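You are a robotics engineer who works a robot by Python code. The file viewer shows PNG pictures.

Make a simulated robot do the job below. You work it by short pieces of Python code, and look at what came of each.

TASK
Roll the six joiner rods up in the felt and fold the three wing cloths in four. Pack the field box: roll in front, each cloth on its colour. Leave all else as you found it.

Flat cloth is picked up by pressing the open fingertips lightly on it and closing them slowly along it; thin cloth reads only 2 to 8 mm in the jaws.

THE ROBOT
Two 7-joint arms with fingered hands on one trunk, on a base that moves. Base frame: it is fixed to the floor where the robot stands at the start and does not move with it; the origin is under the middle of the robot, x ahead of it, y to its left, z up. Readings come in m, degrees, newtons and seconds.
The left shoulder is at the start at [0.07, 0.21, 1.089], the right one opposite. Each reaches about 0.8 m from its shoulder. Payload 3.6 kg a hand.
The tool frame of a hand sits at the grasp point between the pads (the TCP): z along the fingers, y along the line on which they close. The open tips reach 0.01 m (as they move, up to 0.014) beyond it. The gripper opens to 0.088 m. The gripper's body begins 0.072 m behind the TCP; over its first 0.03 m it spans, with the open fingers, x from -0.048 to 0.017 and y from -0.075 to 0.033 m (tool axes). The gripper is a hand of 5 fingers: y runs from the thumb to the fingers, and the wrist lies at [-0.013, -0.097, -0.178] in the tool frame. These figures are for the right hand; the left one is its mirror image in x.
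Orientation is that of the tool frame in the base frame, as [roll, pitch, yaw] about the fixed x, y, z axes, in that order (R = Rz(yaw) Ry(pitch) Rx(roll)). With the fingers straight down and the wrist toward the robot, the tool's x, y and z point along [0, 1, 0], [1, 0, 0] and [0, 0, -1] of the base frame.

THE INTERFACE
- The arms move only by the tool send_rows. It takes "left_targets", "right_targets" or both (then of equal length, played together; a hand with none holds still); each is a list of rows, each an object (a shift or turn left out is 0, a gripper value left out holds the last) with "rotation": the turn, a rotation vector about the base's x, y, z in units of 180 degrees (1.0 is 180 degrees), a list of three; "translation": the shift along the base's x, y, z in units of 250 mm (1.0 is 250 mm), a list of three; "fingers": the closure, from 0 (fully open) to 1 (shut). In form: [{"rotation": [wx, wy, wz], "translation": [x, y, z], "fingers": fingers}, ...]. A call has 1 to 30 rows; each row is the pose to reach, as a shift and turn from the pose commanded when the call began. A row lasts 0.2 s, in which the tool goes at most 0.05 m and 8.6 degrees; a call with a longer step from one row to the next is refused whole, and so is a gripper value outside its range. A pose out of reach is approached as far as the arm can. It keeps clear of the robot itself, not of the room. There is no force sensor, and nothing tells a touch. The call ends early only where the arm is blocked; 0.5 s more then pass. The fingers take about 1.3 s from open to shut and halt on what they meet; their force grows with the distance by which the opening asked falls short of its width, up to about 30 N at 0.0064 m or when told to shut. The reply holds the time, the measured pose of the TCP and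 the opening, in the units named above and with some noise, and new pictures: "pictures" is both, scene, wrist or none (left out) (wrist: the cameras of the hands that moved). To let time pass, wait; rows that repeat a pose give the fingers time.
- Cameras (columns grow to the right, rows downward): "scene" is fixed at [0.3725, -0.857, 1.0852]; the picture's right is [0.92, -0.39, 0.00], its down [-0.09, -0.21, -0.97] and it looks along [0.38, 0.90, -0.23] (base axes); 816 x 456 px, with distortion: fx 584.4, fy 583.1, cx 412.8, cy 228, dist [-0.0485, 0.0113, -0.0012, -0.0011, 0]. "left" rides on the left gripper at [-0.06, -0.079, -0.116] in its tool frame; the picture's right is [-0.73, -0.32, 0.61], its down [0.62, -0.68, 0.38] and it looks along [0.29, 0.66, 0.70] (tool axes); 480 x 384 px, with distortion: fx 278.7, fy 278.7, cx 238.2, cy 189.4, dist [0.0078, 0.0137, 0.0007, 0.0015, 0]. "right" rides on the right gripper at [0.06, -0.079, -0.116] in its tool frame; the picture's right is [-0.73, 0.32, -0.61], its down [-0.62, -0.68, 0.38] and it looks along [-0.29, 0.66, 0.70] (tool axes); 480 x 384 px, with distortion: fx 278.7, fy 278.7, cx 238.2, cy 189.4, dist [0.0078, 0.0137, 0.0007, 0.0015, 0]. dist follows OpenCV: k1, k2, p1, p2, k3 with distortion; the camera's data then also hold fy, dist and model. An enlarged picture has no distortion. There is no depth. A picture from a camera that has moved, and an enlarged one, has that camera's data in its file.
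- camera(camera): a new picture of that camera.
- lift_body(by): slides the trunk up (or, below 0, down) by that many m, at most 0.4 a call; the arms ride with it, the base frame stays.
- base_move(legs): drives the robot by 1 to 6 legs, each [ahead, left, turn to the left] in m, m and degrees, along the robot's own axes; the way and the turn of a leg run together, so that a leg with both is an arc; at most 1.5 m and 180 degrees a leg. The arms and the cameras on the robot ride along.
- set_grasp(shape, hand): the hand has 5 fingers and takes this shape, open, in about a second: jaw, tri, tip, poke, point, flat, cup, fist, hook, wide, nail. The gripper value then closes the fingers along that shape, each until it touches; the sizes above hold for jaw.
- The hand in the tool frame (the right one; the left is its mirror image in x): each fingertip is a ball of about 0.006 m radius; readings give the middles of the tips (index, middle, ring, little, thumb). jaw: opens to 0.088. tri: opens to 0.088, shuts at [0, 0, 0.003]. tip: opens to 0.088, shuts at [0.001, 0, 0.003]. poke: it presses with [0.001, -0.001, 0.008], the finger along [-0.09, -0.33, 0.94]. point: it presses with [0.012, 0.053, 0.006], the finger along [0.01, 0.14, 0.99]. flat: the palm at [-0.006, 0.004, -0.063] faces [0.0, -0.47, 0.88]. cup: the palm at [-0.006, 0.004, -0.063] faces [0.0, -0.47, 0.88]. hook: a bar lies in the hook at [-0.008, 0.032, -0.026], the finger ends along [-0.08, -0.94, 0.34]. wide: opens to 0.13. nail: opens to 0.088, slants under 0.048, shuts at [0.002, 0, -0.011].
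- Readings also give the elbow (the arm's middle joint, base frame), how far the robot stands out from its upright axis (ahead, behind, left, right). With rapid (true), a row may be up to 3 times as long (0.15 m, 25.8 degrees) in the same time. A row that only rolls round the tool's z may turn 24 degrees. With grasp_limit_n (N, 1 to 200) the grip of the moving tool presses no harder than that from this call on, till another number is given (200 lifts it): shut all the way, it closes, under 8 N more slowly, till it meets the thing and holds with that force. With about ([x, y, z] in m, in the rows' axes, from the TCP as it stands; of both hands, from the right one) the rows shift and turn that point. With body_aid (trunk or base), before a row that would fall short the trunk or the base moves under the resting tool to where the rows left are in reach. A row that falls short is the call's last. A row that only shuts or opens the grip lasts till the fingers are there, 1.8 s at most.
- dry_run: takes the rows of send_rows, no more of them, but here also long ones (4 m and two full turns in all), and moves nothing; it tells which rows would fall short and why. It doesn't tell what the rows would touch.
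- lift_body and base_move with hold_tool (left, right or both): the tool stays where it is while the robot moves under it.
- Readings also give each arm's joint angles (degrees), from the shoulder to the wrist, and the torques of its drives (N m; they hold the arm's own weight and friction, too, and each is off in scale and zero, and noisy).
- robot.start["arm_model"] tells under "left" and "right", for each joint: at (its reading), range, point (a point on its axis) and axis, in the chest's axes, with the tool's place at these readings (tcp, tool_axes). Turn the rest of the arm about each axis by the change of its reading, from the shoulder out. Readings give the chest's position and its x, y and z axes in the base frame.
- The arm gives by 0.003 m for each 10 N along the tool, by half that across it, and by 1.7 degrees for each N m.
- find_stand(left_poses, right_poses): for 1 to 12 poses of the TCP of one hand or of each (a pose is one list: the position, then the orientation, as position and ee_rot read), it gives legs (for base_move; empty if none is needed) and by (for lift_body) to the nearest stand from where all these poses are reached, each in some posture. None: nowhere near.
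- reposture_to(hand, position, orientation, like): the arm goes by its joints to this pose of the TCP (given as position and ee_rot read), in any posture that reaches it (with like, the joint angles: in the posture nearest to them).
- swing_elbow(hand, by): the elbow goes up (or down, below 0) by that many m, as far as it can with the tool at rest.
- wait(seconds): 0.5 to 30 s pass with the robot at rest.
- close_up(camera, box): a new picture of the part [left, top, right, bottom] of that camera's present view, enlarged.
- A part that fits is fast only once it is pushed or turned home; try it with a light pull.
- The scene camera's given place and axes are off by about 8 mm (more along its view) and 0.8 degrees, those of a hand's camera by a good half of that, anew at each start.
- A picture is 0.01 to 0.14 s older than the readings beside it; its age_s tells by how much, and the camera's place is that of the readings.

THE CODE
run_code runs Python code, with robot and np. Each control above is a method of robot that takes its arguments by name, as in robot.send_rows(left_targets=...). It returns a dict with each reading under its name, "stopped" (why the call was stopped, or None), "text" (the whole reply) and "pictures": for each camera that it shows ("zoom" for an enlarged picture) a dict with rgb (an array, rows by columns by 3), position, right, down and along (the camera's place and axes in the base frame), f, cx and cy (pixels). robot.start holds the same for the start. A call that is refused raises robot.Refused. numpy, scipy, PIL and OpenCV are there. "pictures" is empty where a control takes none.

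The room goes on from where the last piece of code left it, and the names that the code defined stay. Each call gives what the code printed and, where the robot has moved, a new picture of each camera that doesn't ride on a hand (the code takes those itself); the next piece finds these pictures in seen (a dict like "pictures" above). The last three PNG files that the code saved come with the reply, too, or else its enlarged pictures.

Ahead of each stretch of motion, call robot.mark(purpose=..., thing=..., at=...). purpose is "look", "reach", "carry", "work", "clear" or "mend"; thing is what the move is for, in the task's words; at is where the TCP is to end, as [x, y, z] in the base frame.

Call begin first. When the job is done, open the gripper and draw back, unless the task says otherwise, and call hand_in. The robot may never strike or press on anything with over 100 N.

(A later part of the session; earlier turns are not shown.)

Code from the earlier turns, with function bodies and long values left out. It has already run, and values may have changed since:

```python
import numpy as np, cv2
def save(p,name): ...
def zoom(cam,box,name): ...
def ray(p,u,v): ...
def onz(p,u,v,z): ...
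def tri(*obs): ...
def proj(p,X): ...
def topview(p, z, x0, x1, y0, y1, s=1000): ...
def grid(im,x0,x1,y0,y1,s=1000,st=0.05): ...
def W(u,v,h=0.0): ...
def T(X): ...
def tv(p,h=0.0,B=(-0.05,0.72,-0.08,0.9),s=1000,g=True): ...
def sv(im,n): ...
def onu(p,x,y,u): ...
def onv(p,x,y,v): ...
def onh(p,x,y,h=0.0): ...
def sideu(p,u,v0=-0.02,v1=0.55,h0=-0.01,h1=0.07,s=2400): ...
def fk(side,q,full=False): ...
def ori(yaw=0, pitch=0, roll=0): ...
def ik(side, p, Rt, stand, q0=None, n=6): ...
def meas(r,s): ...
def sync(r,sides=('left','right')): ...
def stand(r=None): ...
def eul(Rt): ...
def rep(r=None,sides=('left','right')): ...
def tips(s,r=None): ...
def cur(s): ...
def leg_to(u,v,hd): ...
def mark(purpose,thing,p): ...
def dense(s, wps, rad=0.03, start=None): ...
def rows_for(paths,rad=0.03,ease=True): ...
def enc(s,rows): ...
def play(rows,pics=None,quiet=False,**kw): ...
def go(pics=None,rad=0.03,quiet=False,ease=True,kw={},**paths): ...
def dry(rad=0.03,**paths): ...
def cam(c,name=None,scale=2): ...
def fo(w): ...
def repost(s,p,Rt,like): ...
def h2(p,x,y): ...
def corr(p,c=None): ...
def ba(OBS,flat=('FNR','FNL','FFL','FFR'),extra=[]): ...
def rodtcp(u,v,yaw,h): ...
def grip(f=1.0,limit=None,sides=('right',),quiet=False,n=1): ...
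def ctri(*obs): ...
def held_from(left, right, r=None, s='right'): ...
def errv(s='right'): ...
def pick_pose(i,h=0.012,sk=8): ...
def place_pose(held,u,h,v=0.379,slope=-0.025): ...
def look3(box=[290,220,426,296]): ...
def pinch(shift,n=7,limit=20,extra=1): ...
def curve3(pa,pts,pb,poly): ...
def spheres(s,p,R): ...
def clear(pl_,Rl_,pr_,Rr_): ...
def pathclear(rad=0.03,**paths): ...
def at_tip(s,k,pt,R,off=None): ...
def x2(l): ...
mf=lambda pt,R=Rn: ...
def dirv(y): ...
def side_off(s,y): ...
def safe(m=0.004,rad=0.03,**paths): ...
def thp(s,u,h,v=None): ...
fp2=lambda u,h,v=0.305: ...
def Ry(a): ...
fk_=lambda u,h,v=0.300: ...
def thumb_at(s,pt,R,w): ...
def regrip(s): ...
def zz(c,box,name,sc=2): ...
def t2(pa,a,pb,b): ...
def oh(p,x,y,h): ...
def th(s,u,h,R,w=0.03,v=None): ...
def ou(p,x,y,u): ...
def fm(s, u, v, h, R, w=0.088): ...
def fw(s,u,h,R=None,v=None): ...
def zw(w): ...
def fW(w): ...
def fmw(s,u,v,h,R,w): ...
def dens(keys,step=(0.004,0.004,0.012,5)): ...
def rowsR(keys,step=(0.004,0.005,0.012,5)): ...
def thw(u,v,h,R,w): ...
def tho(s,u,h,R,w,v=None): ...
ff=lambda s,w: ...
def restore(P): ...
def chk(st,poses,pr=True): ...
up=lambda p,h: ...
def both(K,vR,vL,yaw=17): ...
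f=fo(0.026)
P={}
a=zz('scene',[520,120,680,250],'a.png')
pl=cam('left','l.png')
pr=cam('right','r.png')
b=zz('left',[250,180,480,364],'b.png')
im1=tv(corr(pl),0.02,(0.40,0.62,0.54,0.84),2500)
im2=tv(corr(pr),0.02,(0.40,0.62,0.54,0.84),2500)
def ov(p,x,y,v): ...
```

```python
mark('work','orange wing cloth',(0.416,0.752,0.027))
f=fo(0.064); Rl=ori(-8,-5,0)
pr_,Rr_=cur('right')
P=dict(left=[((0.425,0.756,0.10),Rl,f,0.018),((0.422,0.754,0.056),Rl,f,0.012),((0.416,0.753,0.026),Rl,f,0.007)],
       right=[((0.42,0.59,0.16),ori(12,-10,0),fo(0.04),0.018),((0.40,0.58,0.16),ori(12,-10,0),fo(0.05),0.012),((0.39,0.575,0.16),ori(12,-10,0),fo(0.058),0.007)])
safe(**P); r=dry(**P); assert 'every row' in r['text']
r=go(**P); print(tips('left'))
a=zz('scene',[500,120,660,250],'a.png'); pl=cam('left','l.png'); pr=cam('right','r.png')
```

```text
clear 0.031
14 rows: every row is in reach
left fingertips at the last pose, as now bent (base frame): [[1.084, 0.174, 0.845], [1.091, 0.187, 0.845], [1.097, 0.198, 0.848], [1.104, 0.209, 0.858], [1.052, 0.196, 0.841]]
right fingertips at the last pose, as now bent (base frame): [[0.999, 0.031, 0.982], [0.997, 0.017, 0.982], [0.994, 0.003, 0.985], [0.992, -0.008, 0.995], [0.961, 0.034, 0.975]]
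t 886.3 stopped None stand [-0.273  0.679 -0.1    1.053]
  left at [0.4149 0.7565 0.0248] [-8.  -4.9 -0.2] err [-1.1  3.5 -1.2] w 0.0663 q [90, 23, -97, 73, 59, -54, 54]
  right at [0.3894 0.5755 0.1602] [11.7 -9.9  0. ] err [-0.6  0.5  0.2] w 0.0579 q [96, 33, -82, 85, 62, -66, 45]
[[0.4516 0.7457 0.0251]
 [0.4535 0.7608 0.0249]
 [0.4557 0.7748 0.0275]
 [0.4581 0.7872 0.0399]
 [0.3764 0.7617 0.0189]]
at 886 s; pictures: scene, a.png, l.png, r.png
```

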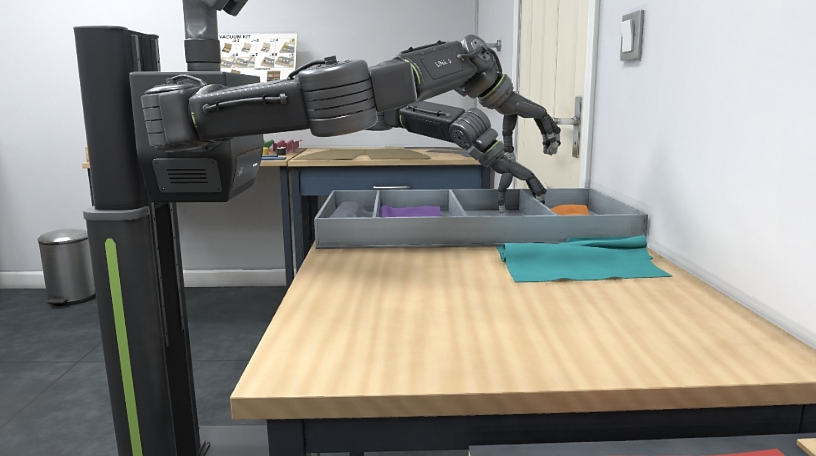

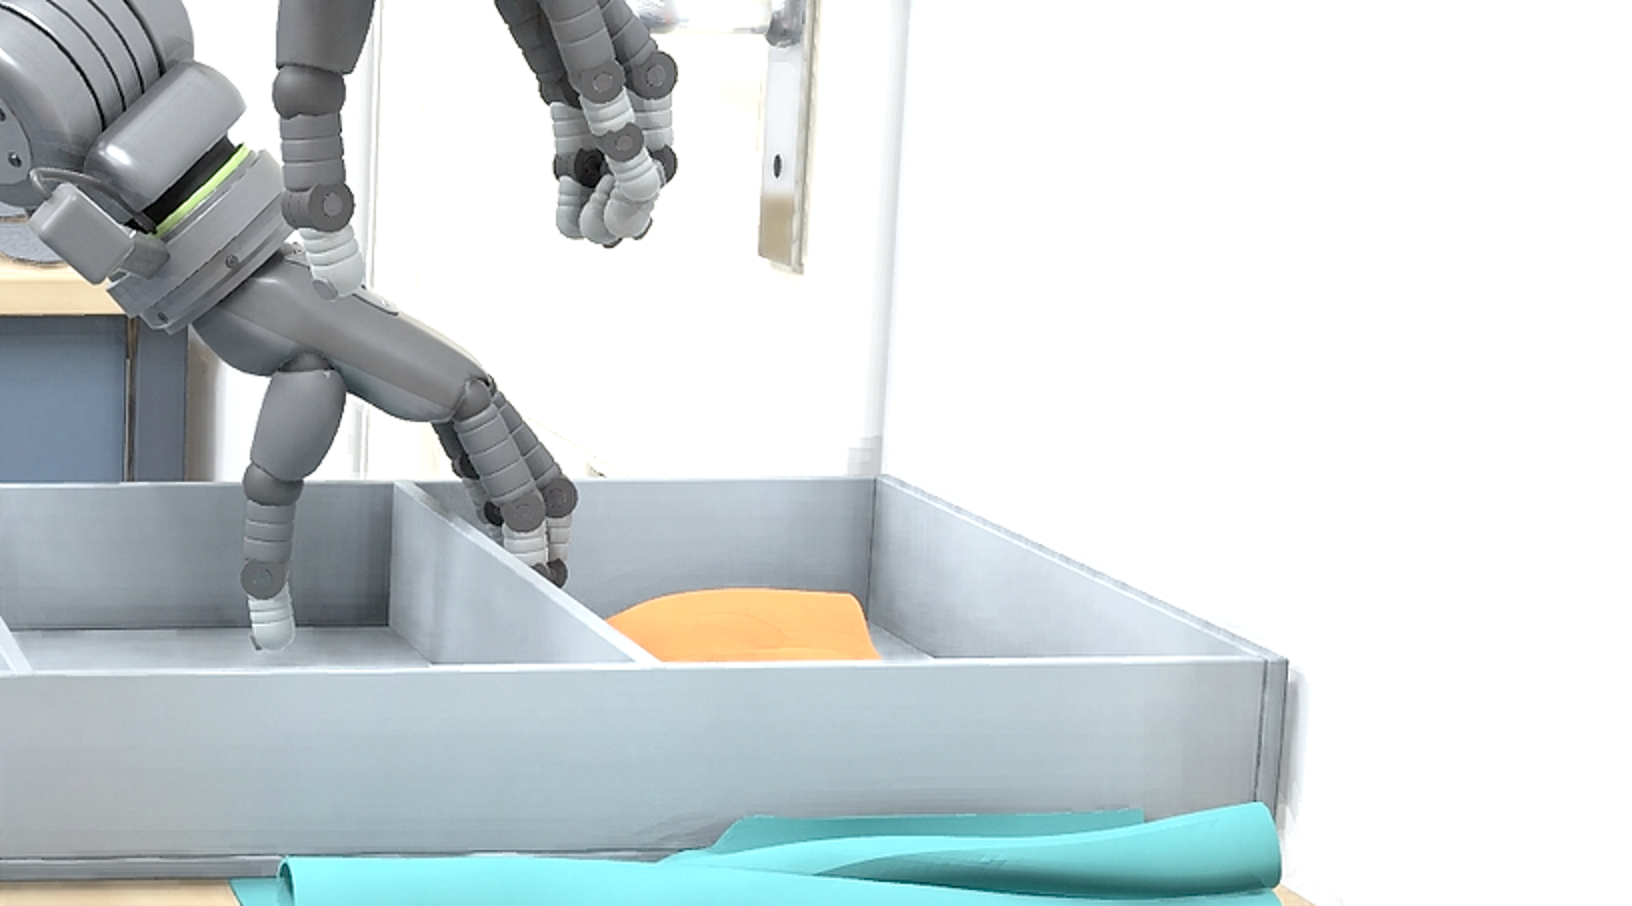

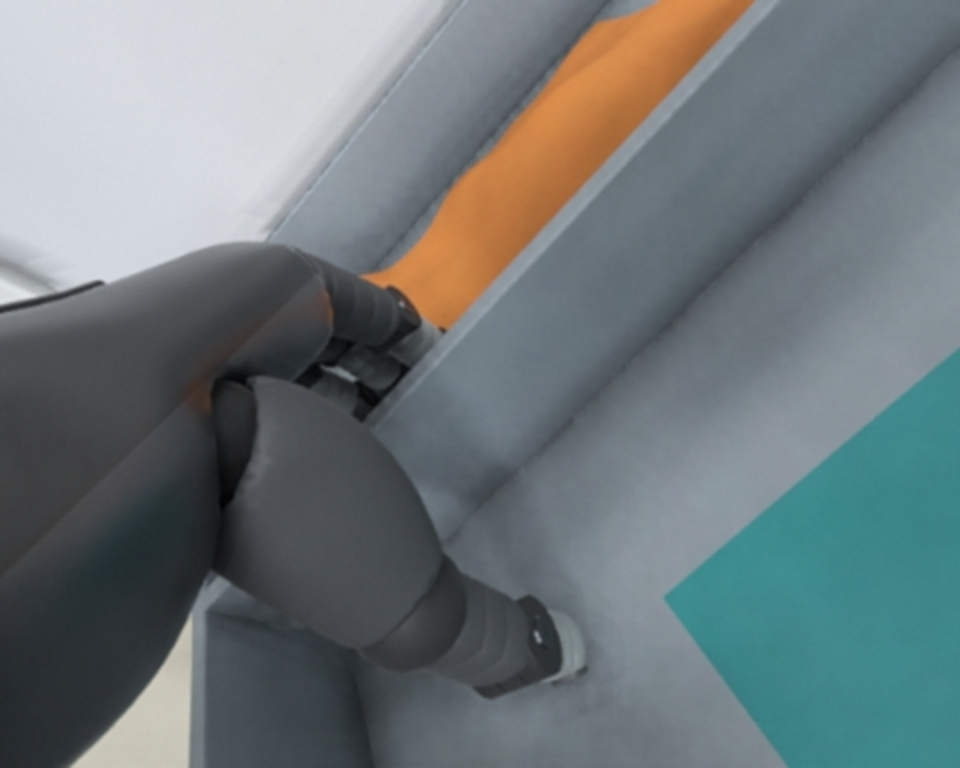

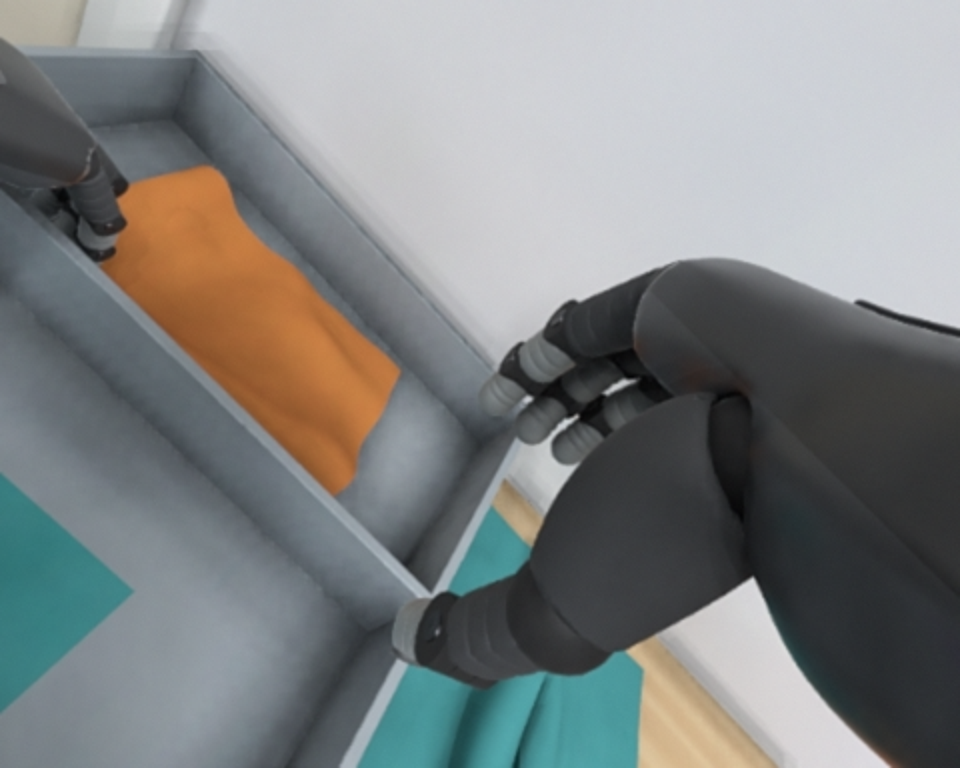

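```python
mark('clear','orange wing cloth',(0.39,0.78,0.16))
P=dict(left=[((0.42,0.754,0.075),Rl,f,0.015),((0.415,0.765,0.125),Rl,f,0.025),((0.39,0.783,0.16),ori(-10,-8,0),fo(0.058),0.025)])
safe(**P); r=go(**P)
a=zz('scene',[500,170,660,260],'a.png'); pl=cam('left','l.png'); pr=cam('right','r.png')
```

```text
clear 0.058
t 889.4 stopped None stand [-0.273  0.679 -0.1    1.054]
  left at [0.3891 0.7869 0.1584] [-10.   -7.9   0.2] err [-0.9  3.9 -1.6] w 0.059 q [103, 32, -93, 84, 68, -63, 48]
at 889 s; pictures: scene, a.png, l.png, r.png
```

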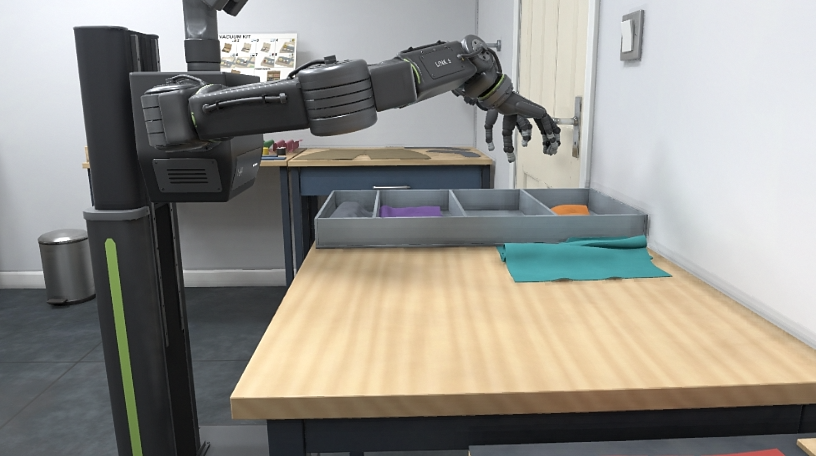

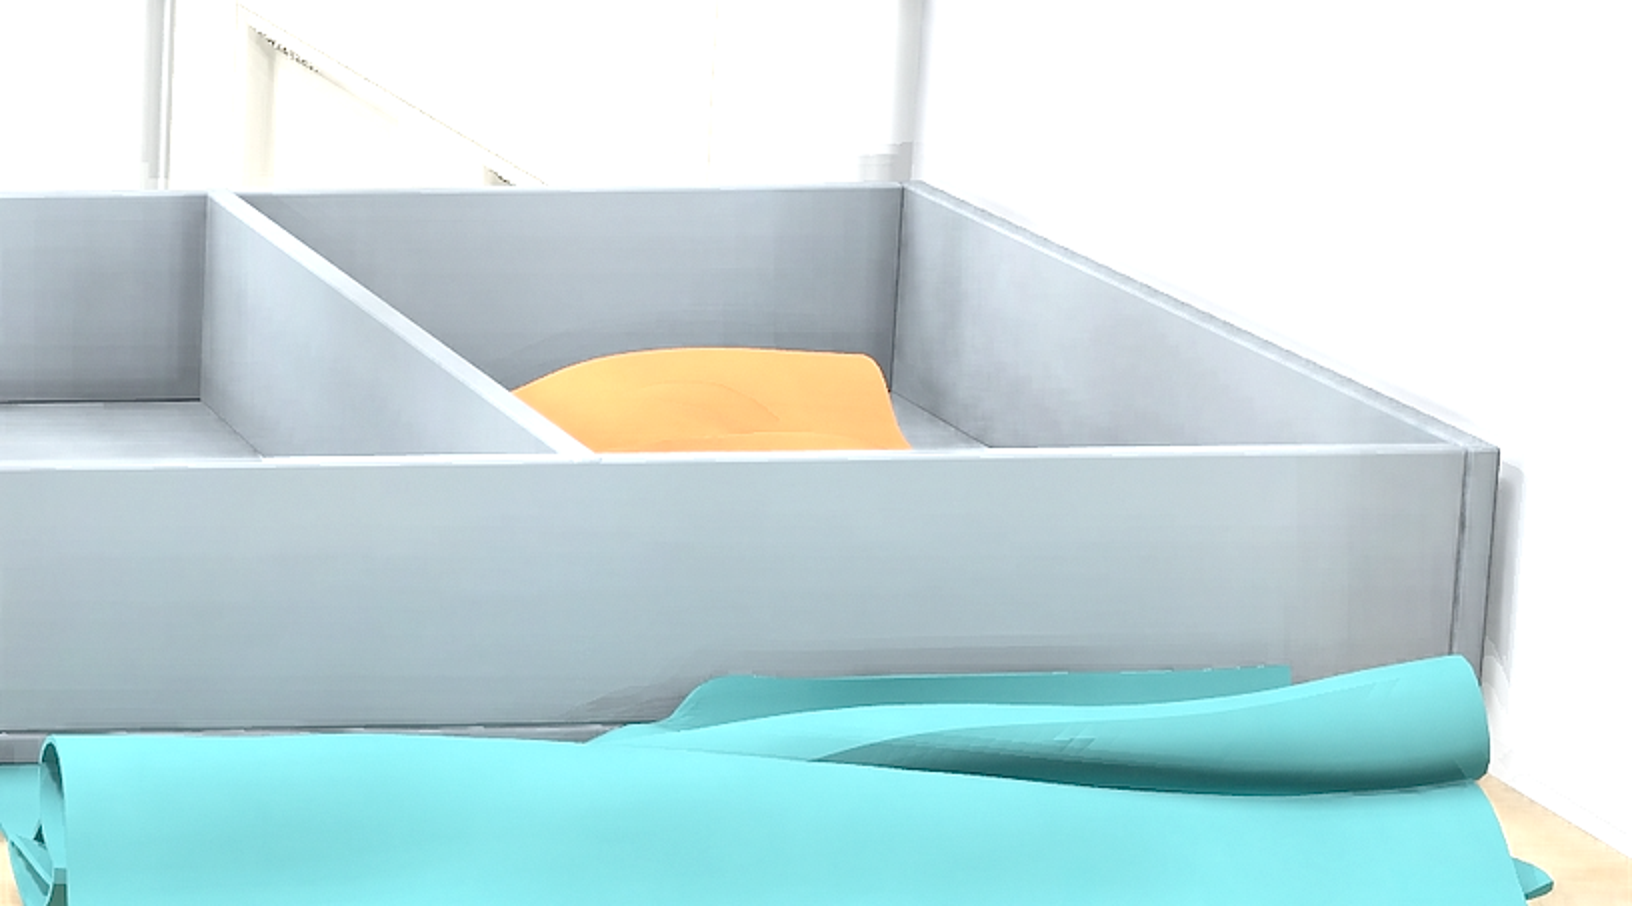

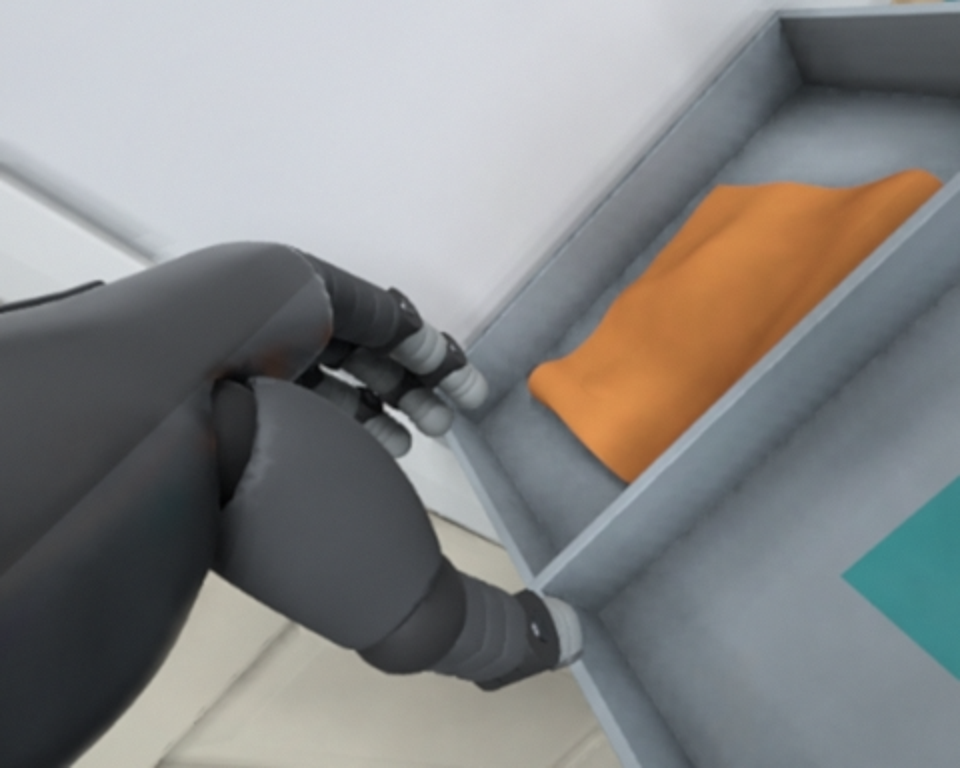

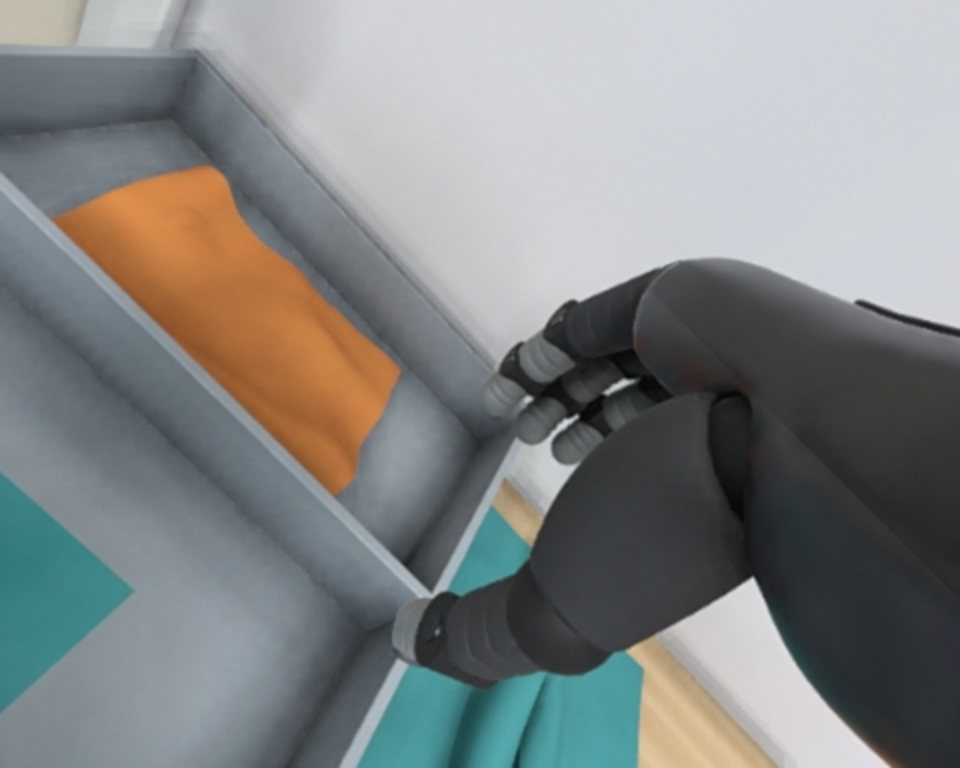

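```python
mark('reach','teal wing cloth',(0.345,0.40,0.008))
r=robot.lift_body(by=0.187,hold_tool='both'); sync(r); rep(r)
r=robot.base_move(legs=[leg_to(-0.282,0.262,0)]); sync(r); rep(r); print(r['stopped'])
a=zz('scene',[480,210,690,300],'a.png'); pl=cam('left','l.png'); pr=cam('right','r.png')
```

```text
t 892.7 stopped None stand [-0.273  0.679 -0.1    1.239]
  left at [0.3889 0.7868 0.1583] [-10.   -8.    0.2] err [0. 0. 0.] w 0.059 q [86, 31, -101, 84, 47, -48, 63]
  right at [0.3893 0.5754 0.1598] [11.7 -9.9  0. ] err [0. 0. 0.] w 0.0579 q [78, 33, -90, 85, 42, -50, 57]
t 895.5 stopped None stand [-0.28   0.268  0.1    1.24 ]
  left at [0.3803 0.3747 0.1585] [-9.9 -8.1 -0.1] err [0. 0. 0.] w 0.059 q [85, 32, -100, 84, 47, -48, 63]
  right at [0.3811 0.1643 0.1601] [11.8 -9.9 -0.1] err [0. 0. 0.] w 0.0579 q [78, 33, -90, 85, 42, -50, 57]
None
at 895 s; pictures: scene, a.png, l.png, r.png
```

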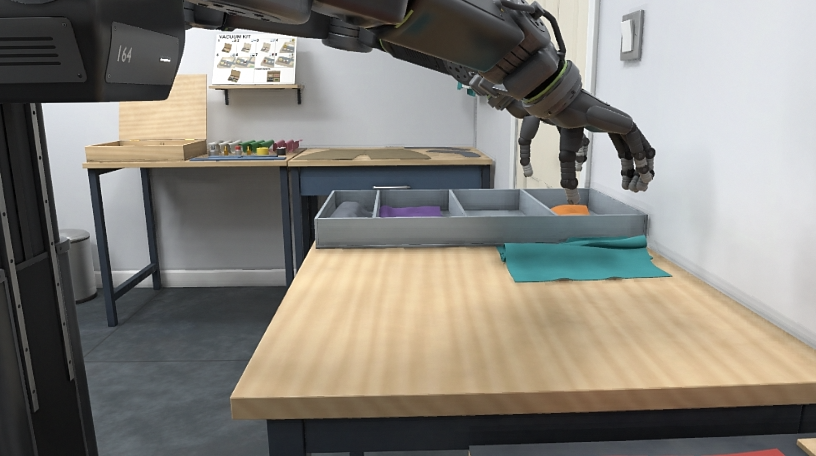

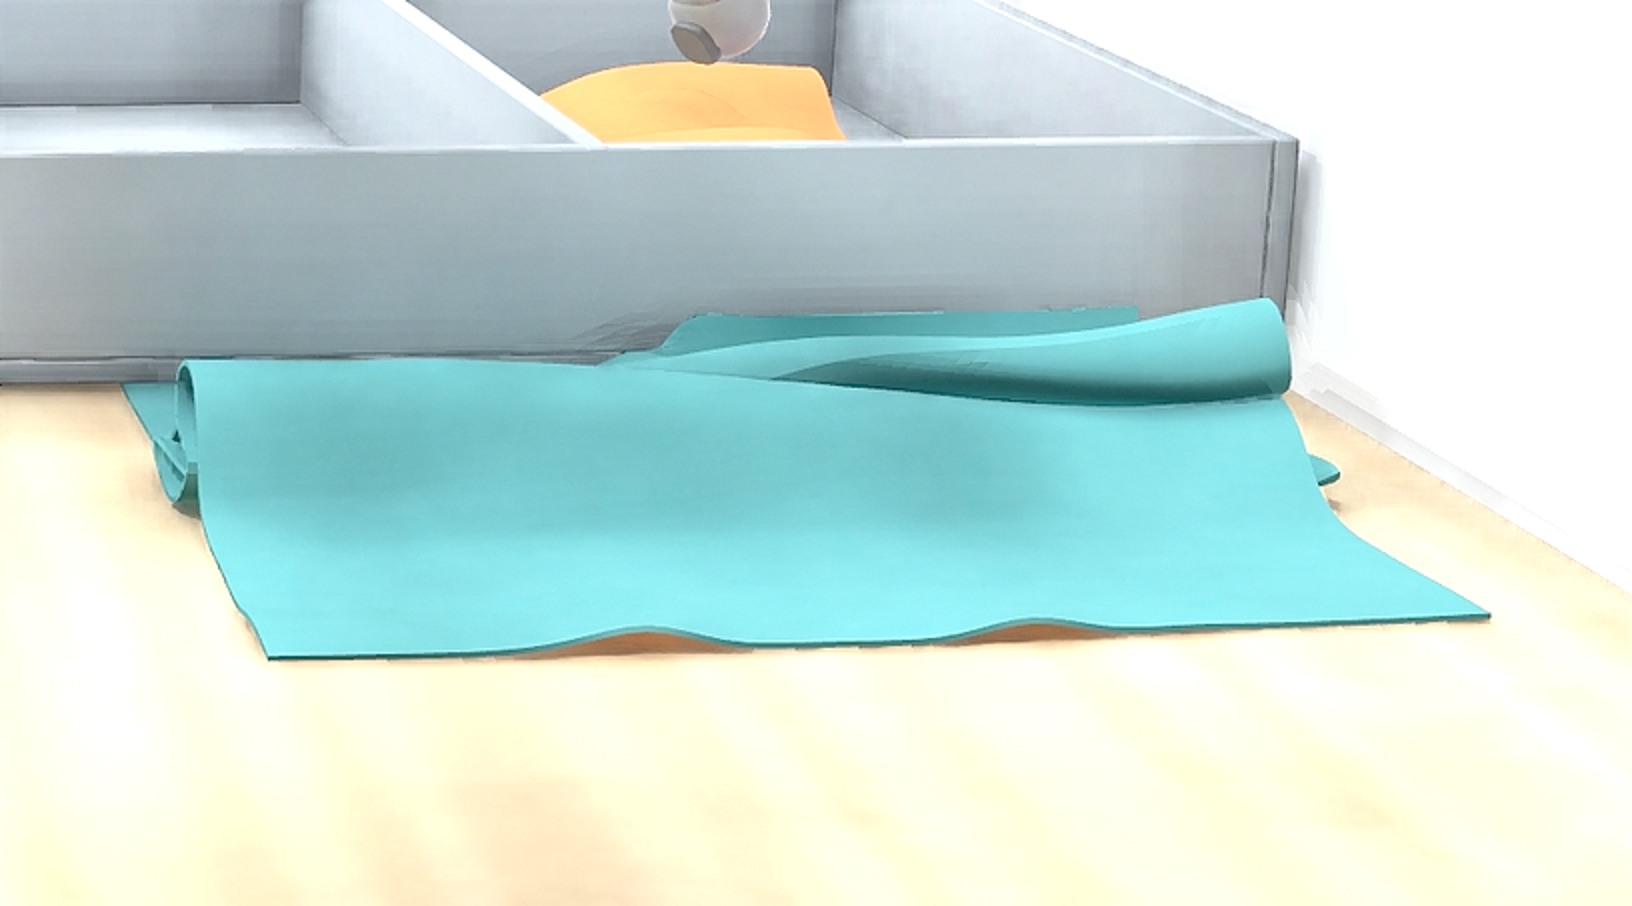

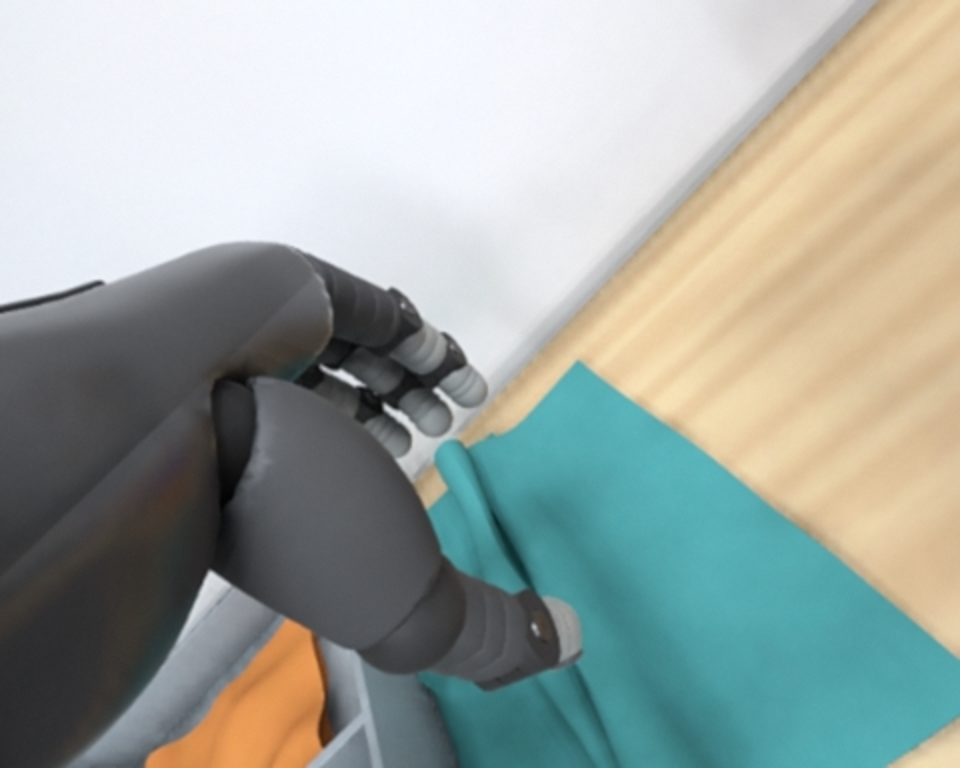

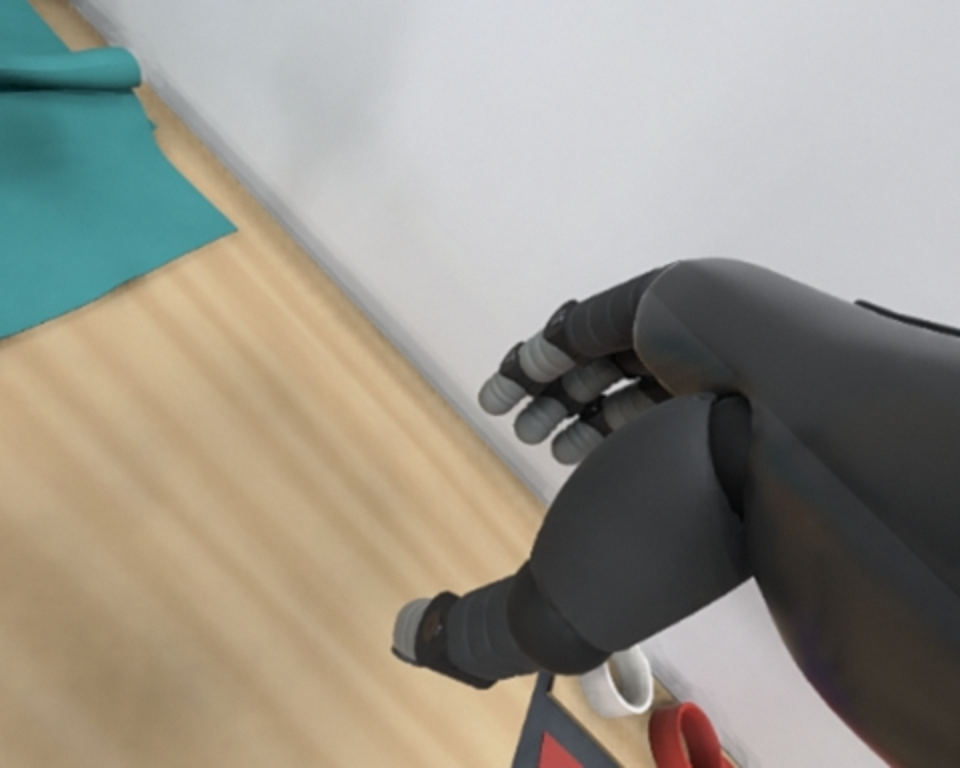

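```python
print('near-right',oh(a,268,657,0.001),'far-right',oh(a,1490,616,0.001),t2(a,(1490,616),pl,(580,360)),t2(a,(1490,616),pr,(238,230)),'near-left',oh(a,121,384,0.001))
print('near edge',oh(a,240,608,0.002),oh(pl,960,712,0.002),oh(pl,890,765,0.003),'right edge',oh(pl,960,660,0.001),oh(pl,820,540,0.001))
mark('reach','teal wing cloth',(0.36,0.325,0.008))
f=fo(0.058)
P=dict(right=[((0.365,0.27,0.12),ori(6,-4,0),f,0.03),((0.358,0.323,0.06),ori(3,0,0),f,0.02)],
       left=[((0.33,0.46,0.16),ori(-8,-3,0),f,0.03),((0.31,0.50,0.15),ori(-6,0,0),f,0.02)])
safe(**P); r=go(**P)
pl=cam('left','l.png'); pr=cam('right','r.png')
im1=tv(corr(pl),0.002,(0.28,0.50,0.27,0.54),2500); im2=tv(corr(pr),0.002,(0.28,0.50,0.27,0.54),2500)
sv(np.hstack([im1,im2]),'t.png')
```

```text
near-right [0.3177 0.321  0.001 ] far-right [0.557  0.3378 0.001 ] (array([0.5569, 0.3359, 0.0024]), np.float64(0.0023)) (array([0.5546, 0.3323, 0.0031]), np.float64(0.0009)) near-left [0.3224 0.5219 0.001 ]
near edge [0.3175 0.3481 0.002 ] [0.3177 0.3338 0.002 ] [0.3174 0.362  0.003 ] right edge [0.3273 0.3212 0.001 ] [0.3814 0.3213 0.001 ]
clear 0.05
t 897.8 stopped None stand [-0.28   0.269  0.1    1.244]
  right at [0.3565 0.3216 0.0602] [ 2.9 -0.1 -0. ] err [-1.5 -1.4  0.2] w 0.0579 q [69, 0, -92, 54, 39, -58, 67]
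  left at [0.3087 0.4997 0.1505] [-6.   0.3 -0.1] err [-1.3 -0.3  0.5] w 0.059 q [87, 53, -102, 99, 55, -50, 55]
at 898 s; pictures: scene, l.png, r.png, t.png
```

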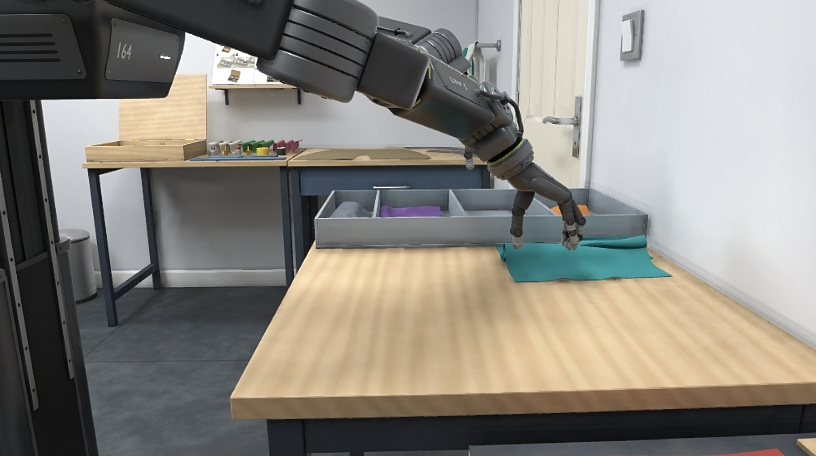

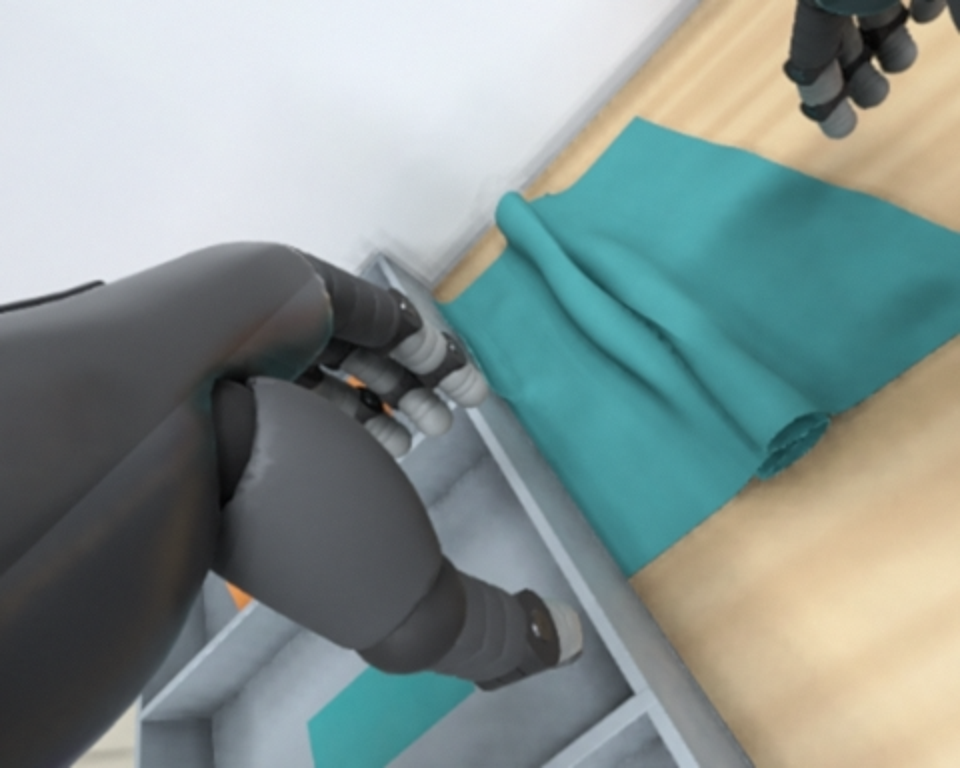

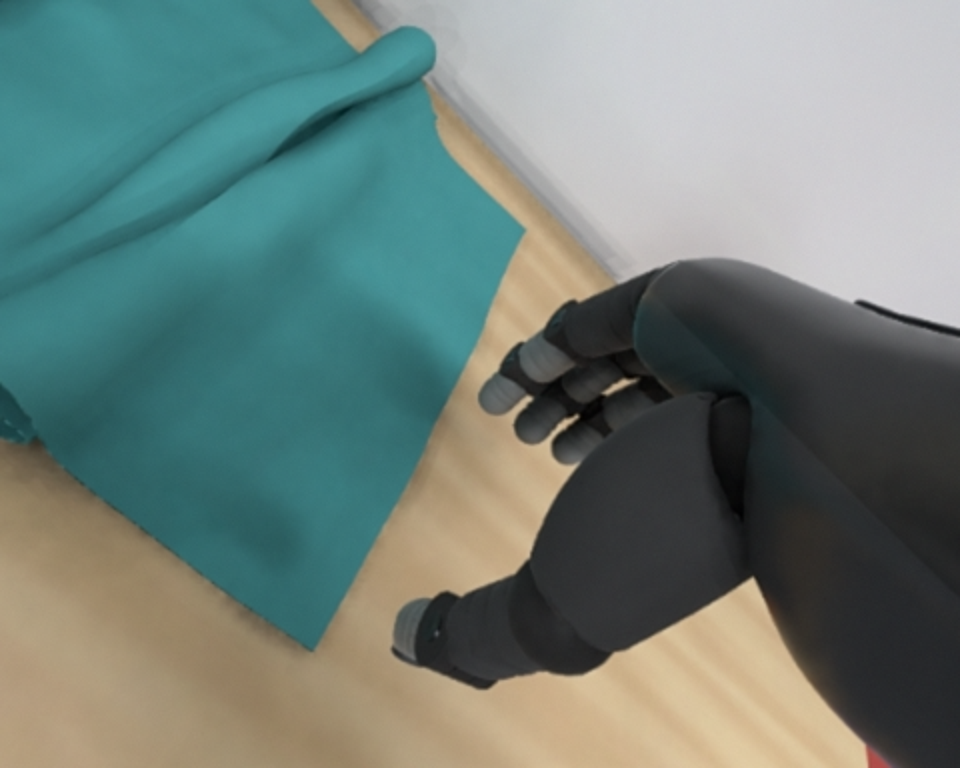

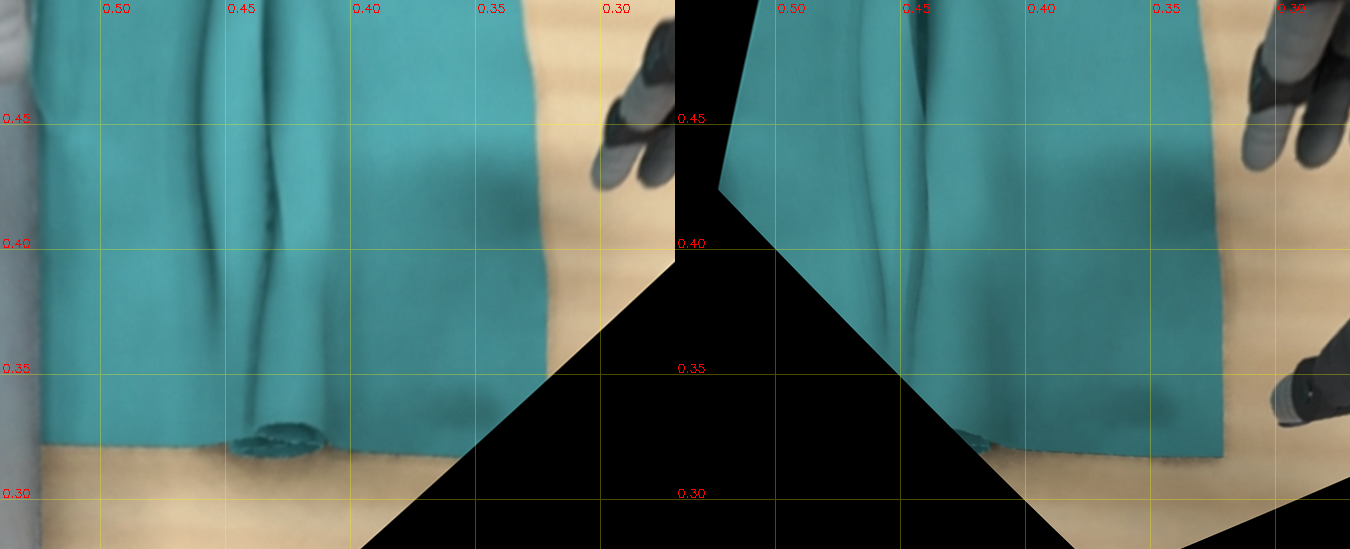

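```python
P=dict(right=[((0.361,0.3355,0.025),ori(1,0,0),f,0.012),((0.361,0.3355,0.0075),ori(1,0,0),f,0.005)])
safe(**P); r=go(**P); print(tips('right'))
r=pinch({'right':(0,0,0)},n=10,limit=16); print(tips('right'))
a=zz('scene',[480,200,690,300],'a.png'); pl=cam('left','l.png'); pr=cam('right','r.png')
```

```text
clear 0.069
t 899.9 stopped None stand [-0.28   0.268  0.1    1.244]
  right at [0.3612 0.3338 0.0092] [ 1.  -0.4 -0.1] err [ 0.2 -1.7  1.7] w 0.058 q [64, -10, -92, 35, 37, -49, 65]
[[0.3961 0.3394 0.0064]
 [0.3961 0.324  0.0064]
 [0.3968 0.3109 0.0098]
 [0.3951 0.2989 0.0195]
 [0.3265 0.3332 0.0065]]
t 904.9 stopped None stand [-0.28   0.269  0.1    1.244]
  right at [0.361  0.3339 0.009 ] [ 1.1 -0.4 -0. ] err [-0.  -1.6  1.5] w 0.01 q [64, -10, -92, 35, 37, -49, 65]
[[0.3716 0.3385 0.0062]
 [0.3713 0.325  0.0078]
 [0.3684 0.3111 0.0086]
 [0.3711 0.2976 0.0194]
 [0.3596 0.3352 0.0092]]
at 906 s; pictures: scene, a.png, l.png, r.png
```

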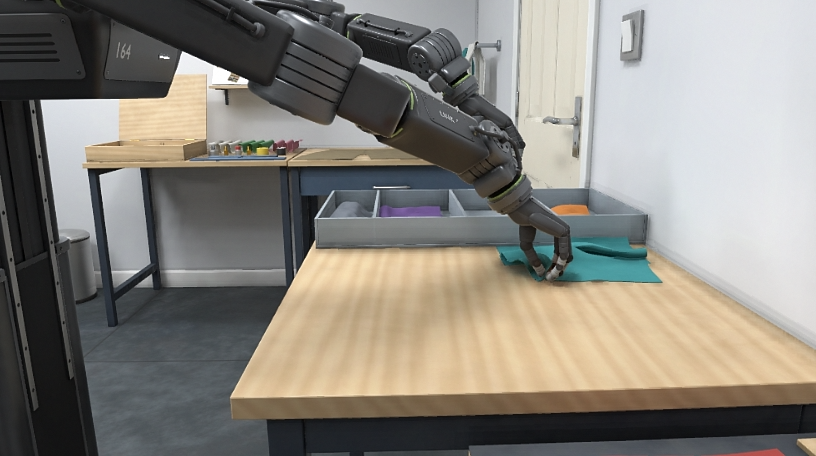

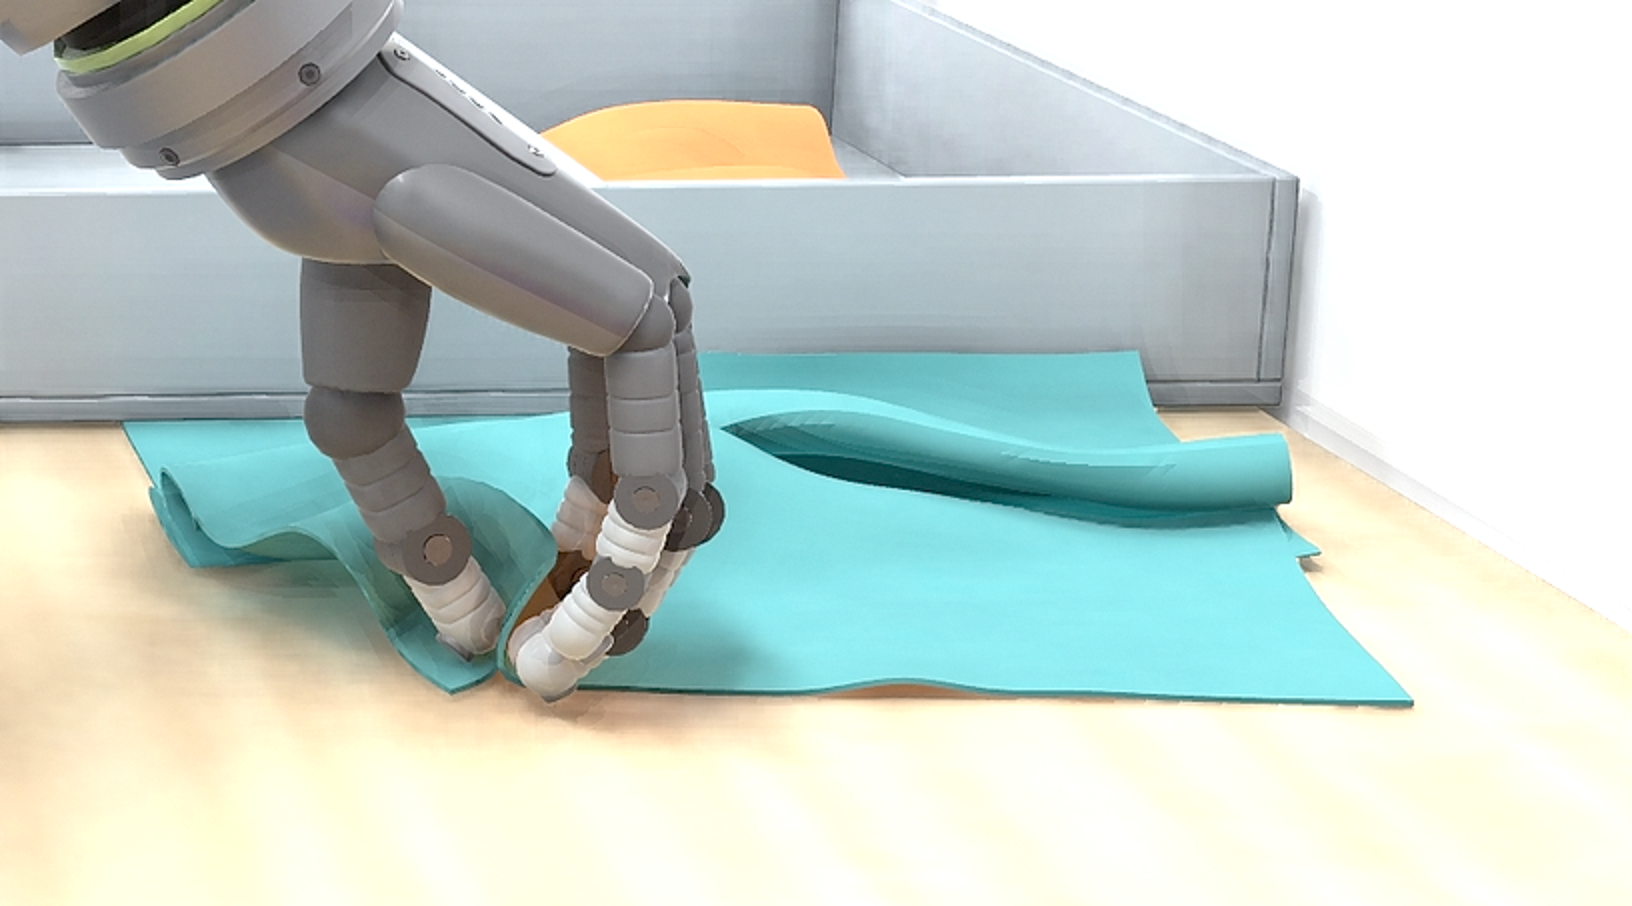

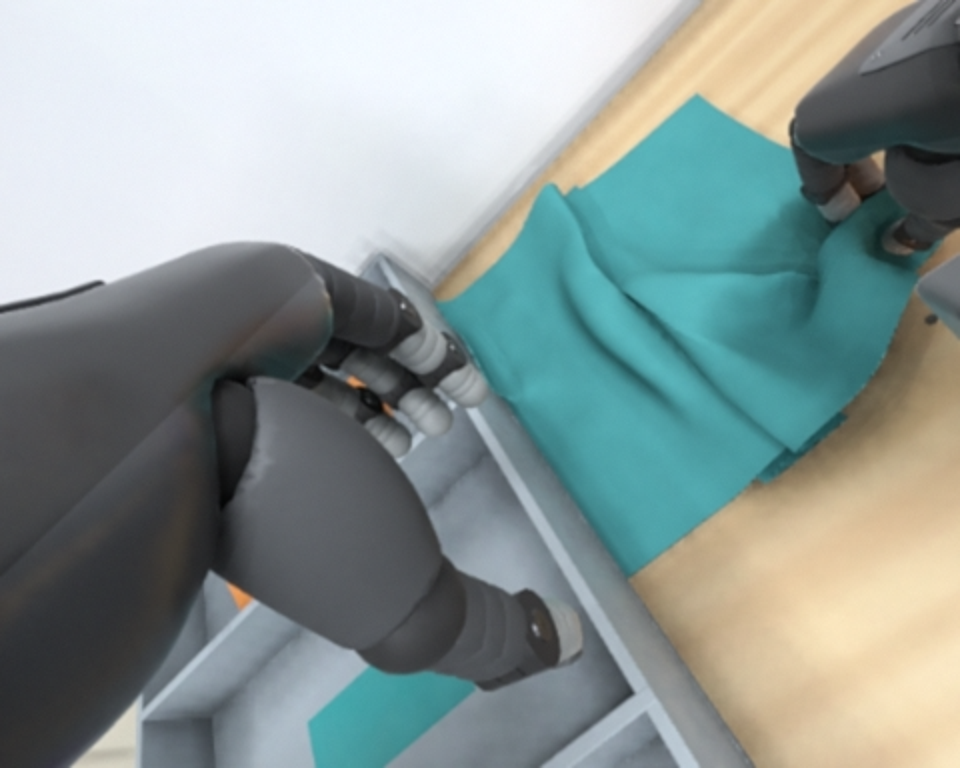

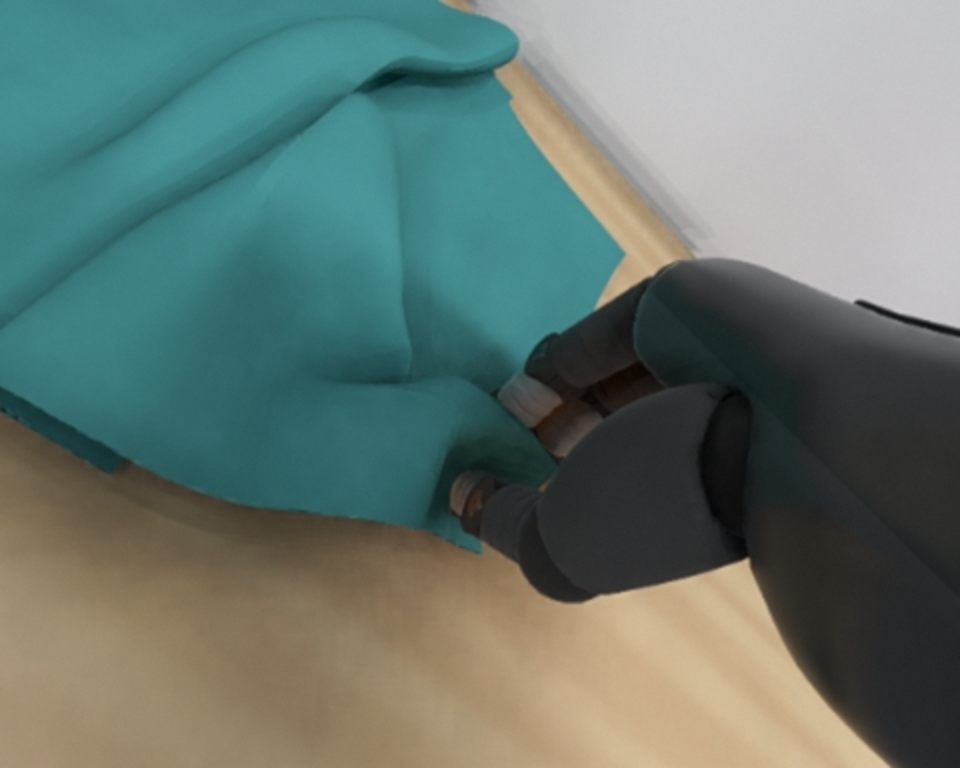

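```python
mark('work','teal wing cloth',(0.305,0.122,0.035))
P=dict(right=[((0.355,0.32,0.028),ori(1,0,0),1,0.008),((0.33,0.22,0.04),ori(0,0,0),1,0.02),((0.305,0.122,0.035),ori(0,0,0),1,0.016)],
       left=[((0.312,0.497,0.145),ori(-6,0,0),f,0.008),((0.32,0.485,0.13),ori(-3,0,0),f,0.02),((0.33,0.465,0.105),ori(0,0,0),f,0.016)])
safe(**P); r=go(**P)
pl=cam('left','l.png'); pr=cam('right','r.png')
im1=tv(corr(pl),0.002,(0.25,0.60,0.05,0.54),1600); im2=tv(corr(pr),0.002,(0.25,0.60,0.05,0.54),1600)
sv(np.hstack([im1,im2]),'t.png')
```

```text
clear 0.072
t 909.6 stopped None stand [-0.28   0.268  0.1    1.239]
  right at [0.3052 0.1211 0.0377] [ 0.  -0.3 -0.2] err [ 0.2 -0.9  2.7] w 0.0056 q [67, 37, -95, 90, 33, -56, 74]
  left at [0.3294 0.4629 0.1058] [-0.2  0.4  0.2] err [-0.6 -2.1  0.8] w 0.059 q [82, 43, -103, 91, 48, -52, 66]
at 910 s; pictures: scene, l.png, r.png, t.png
```

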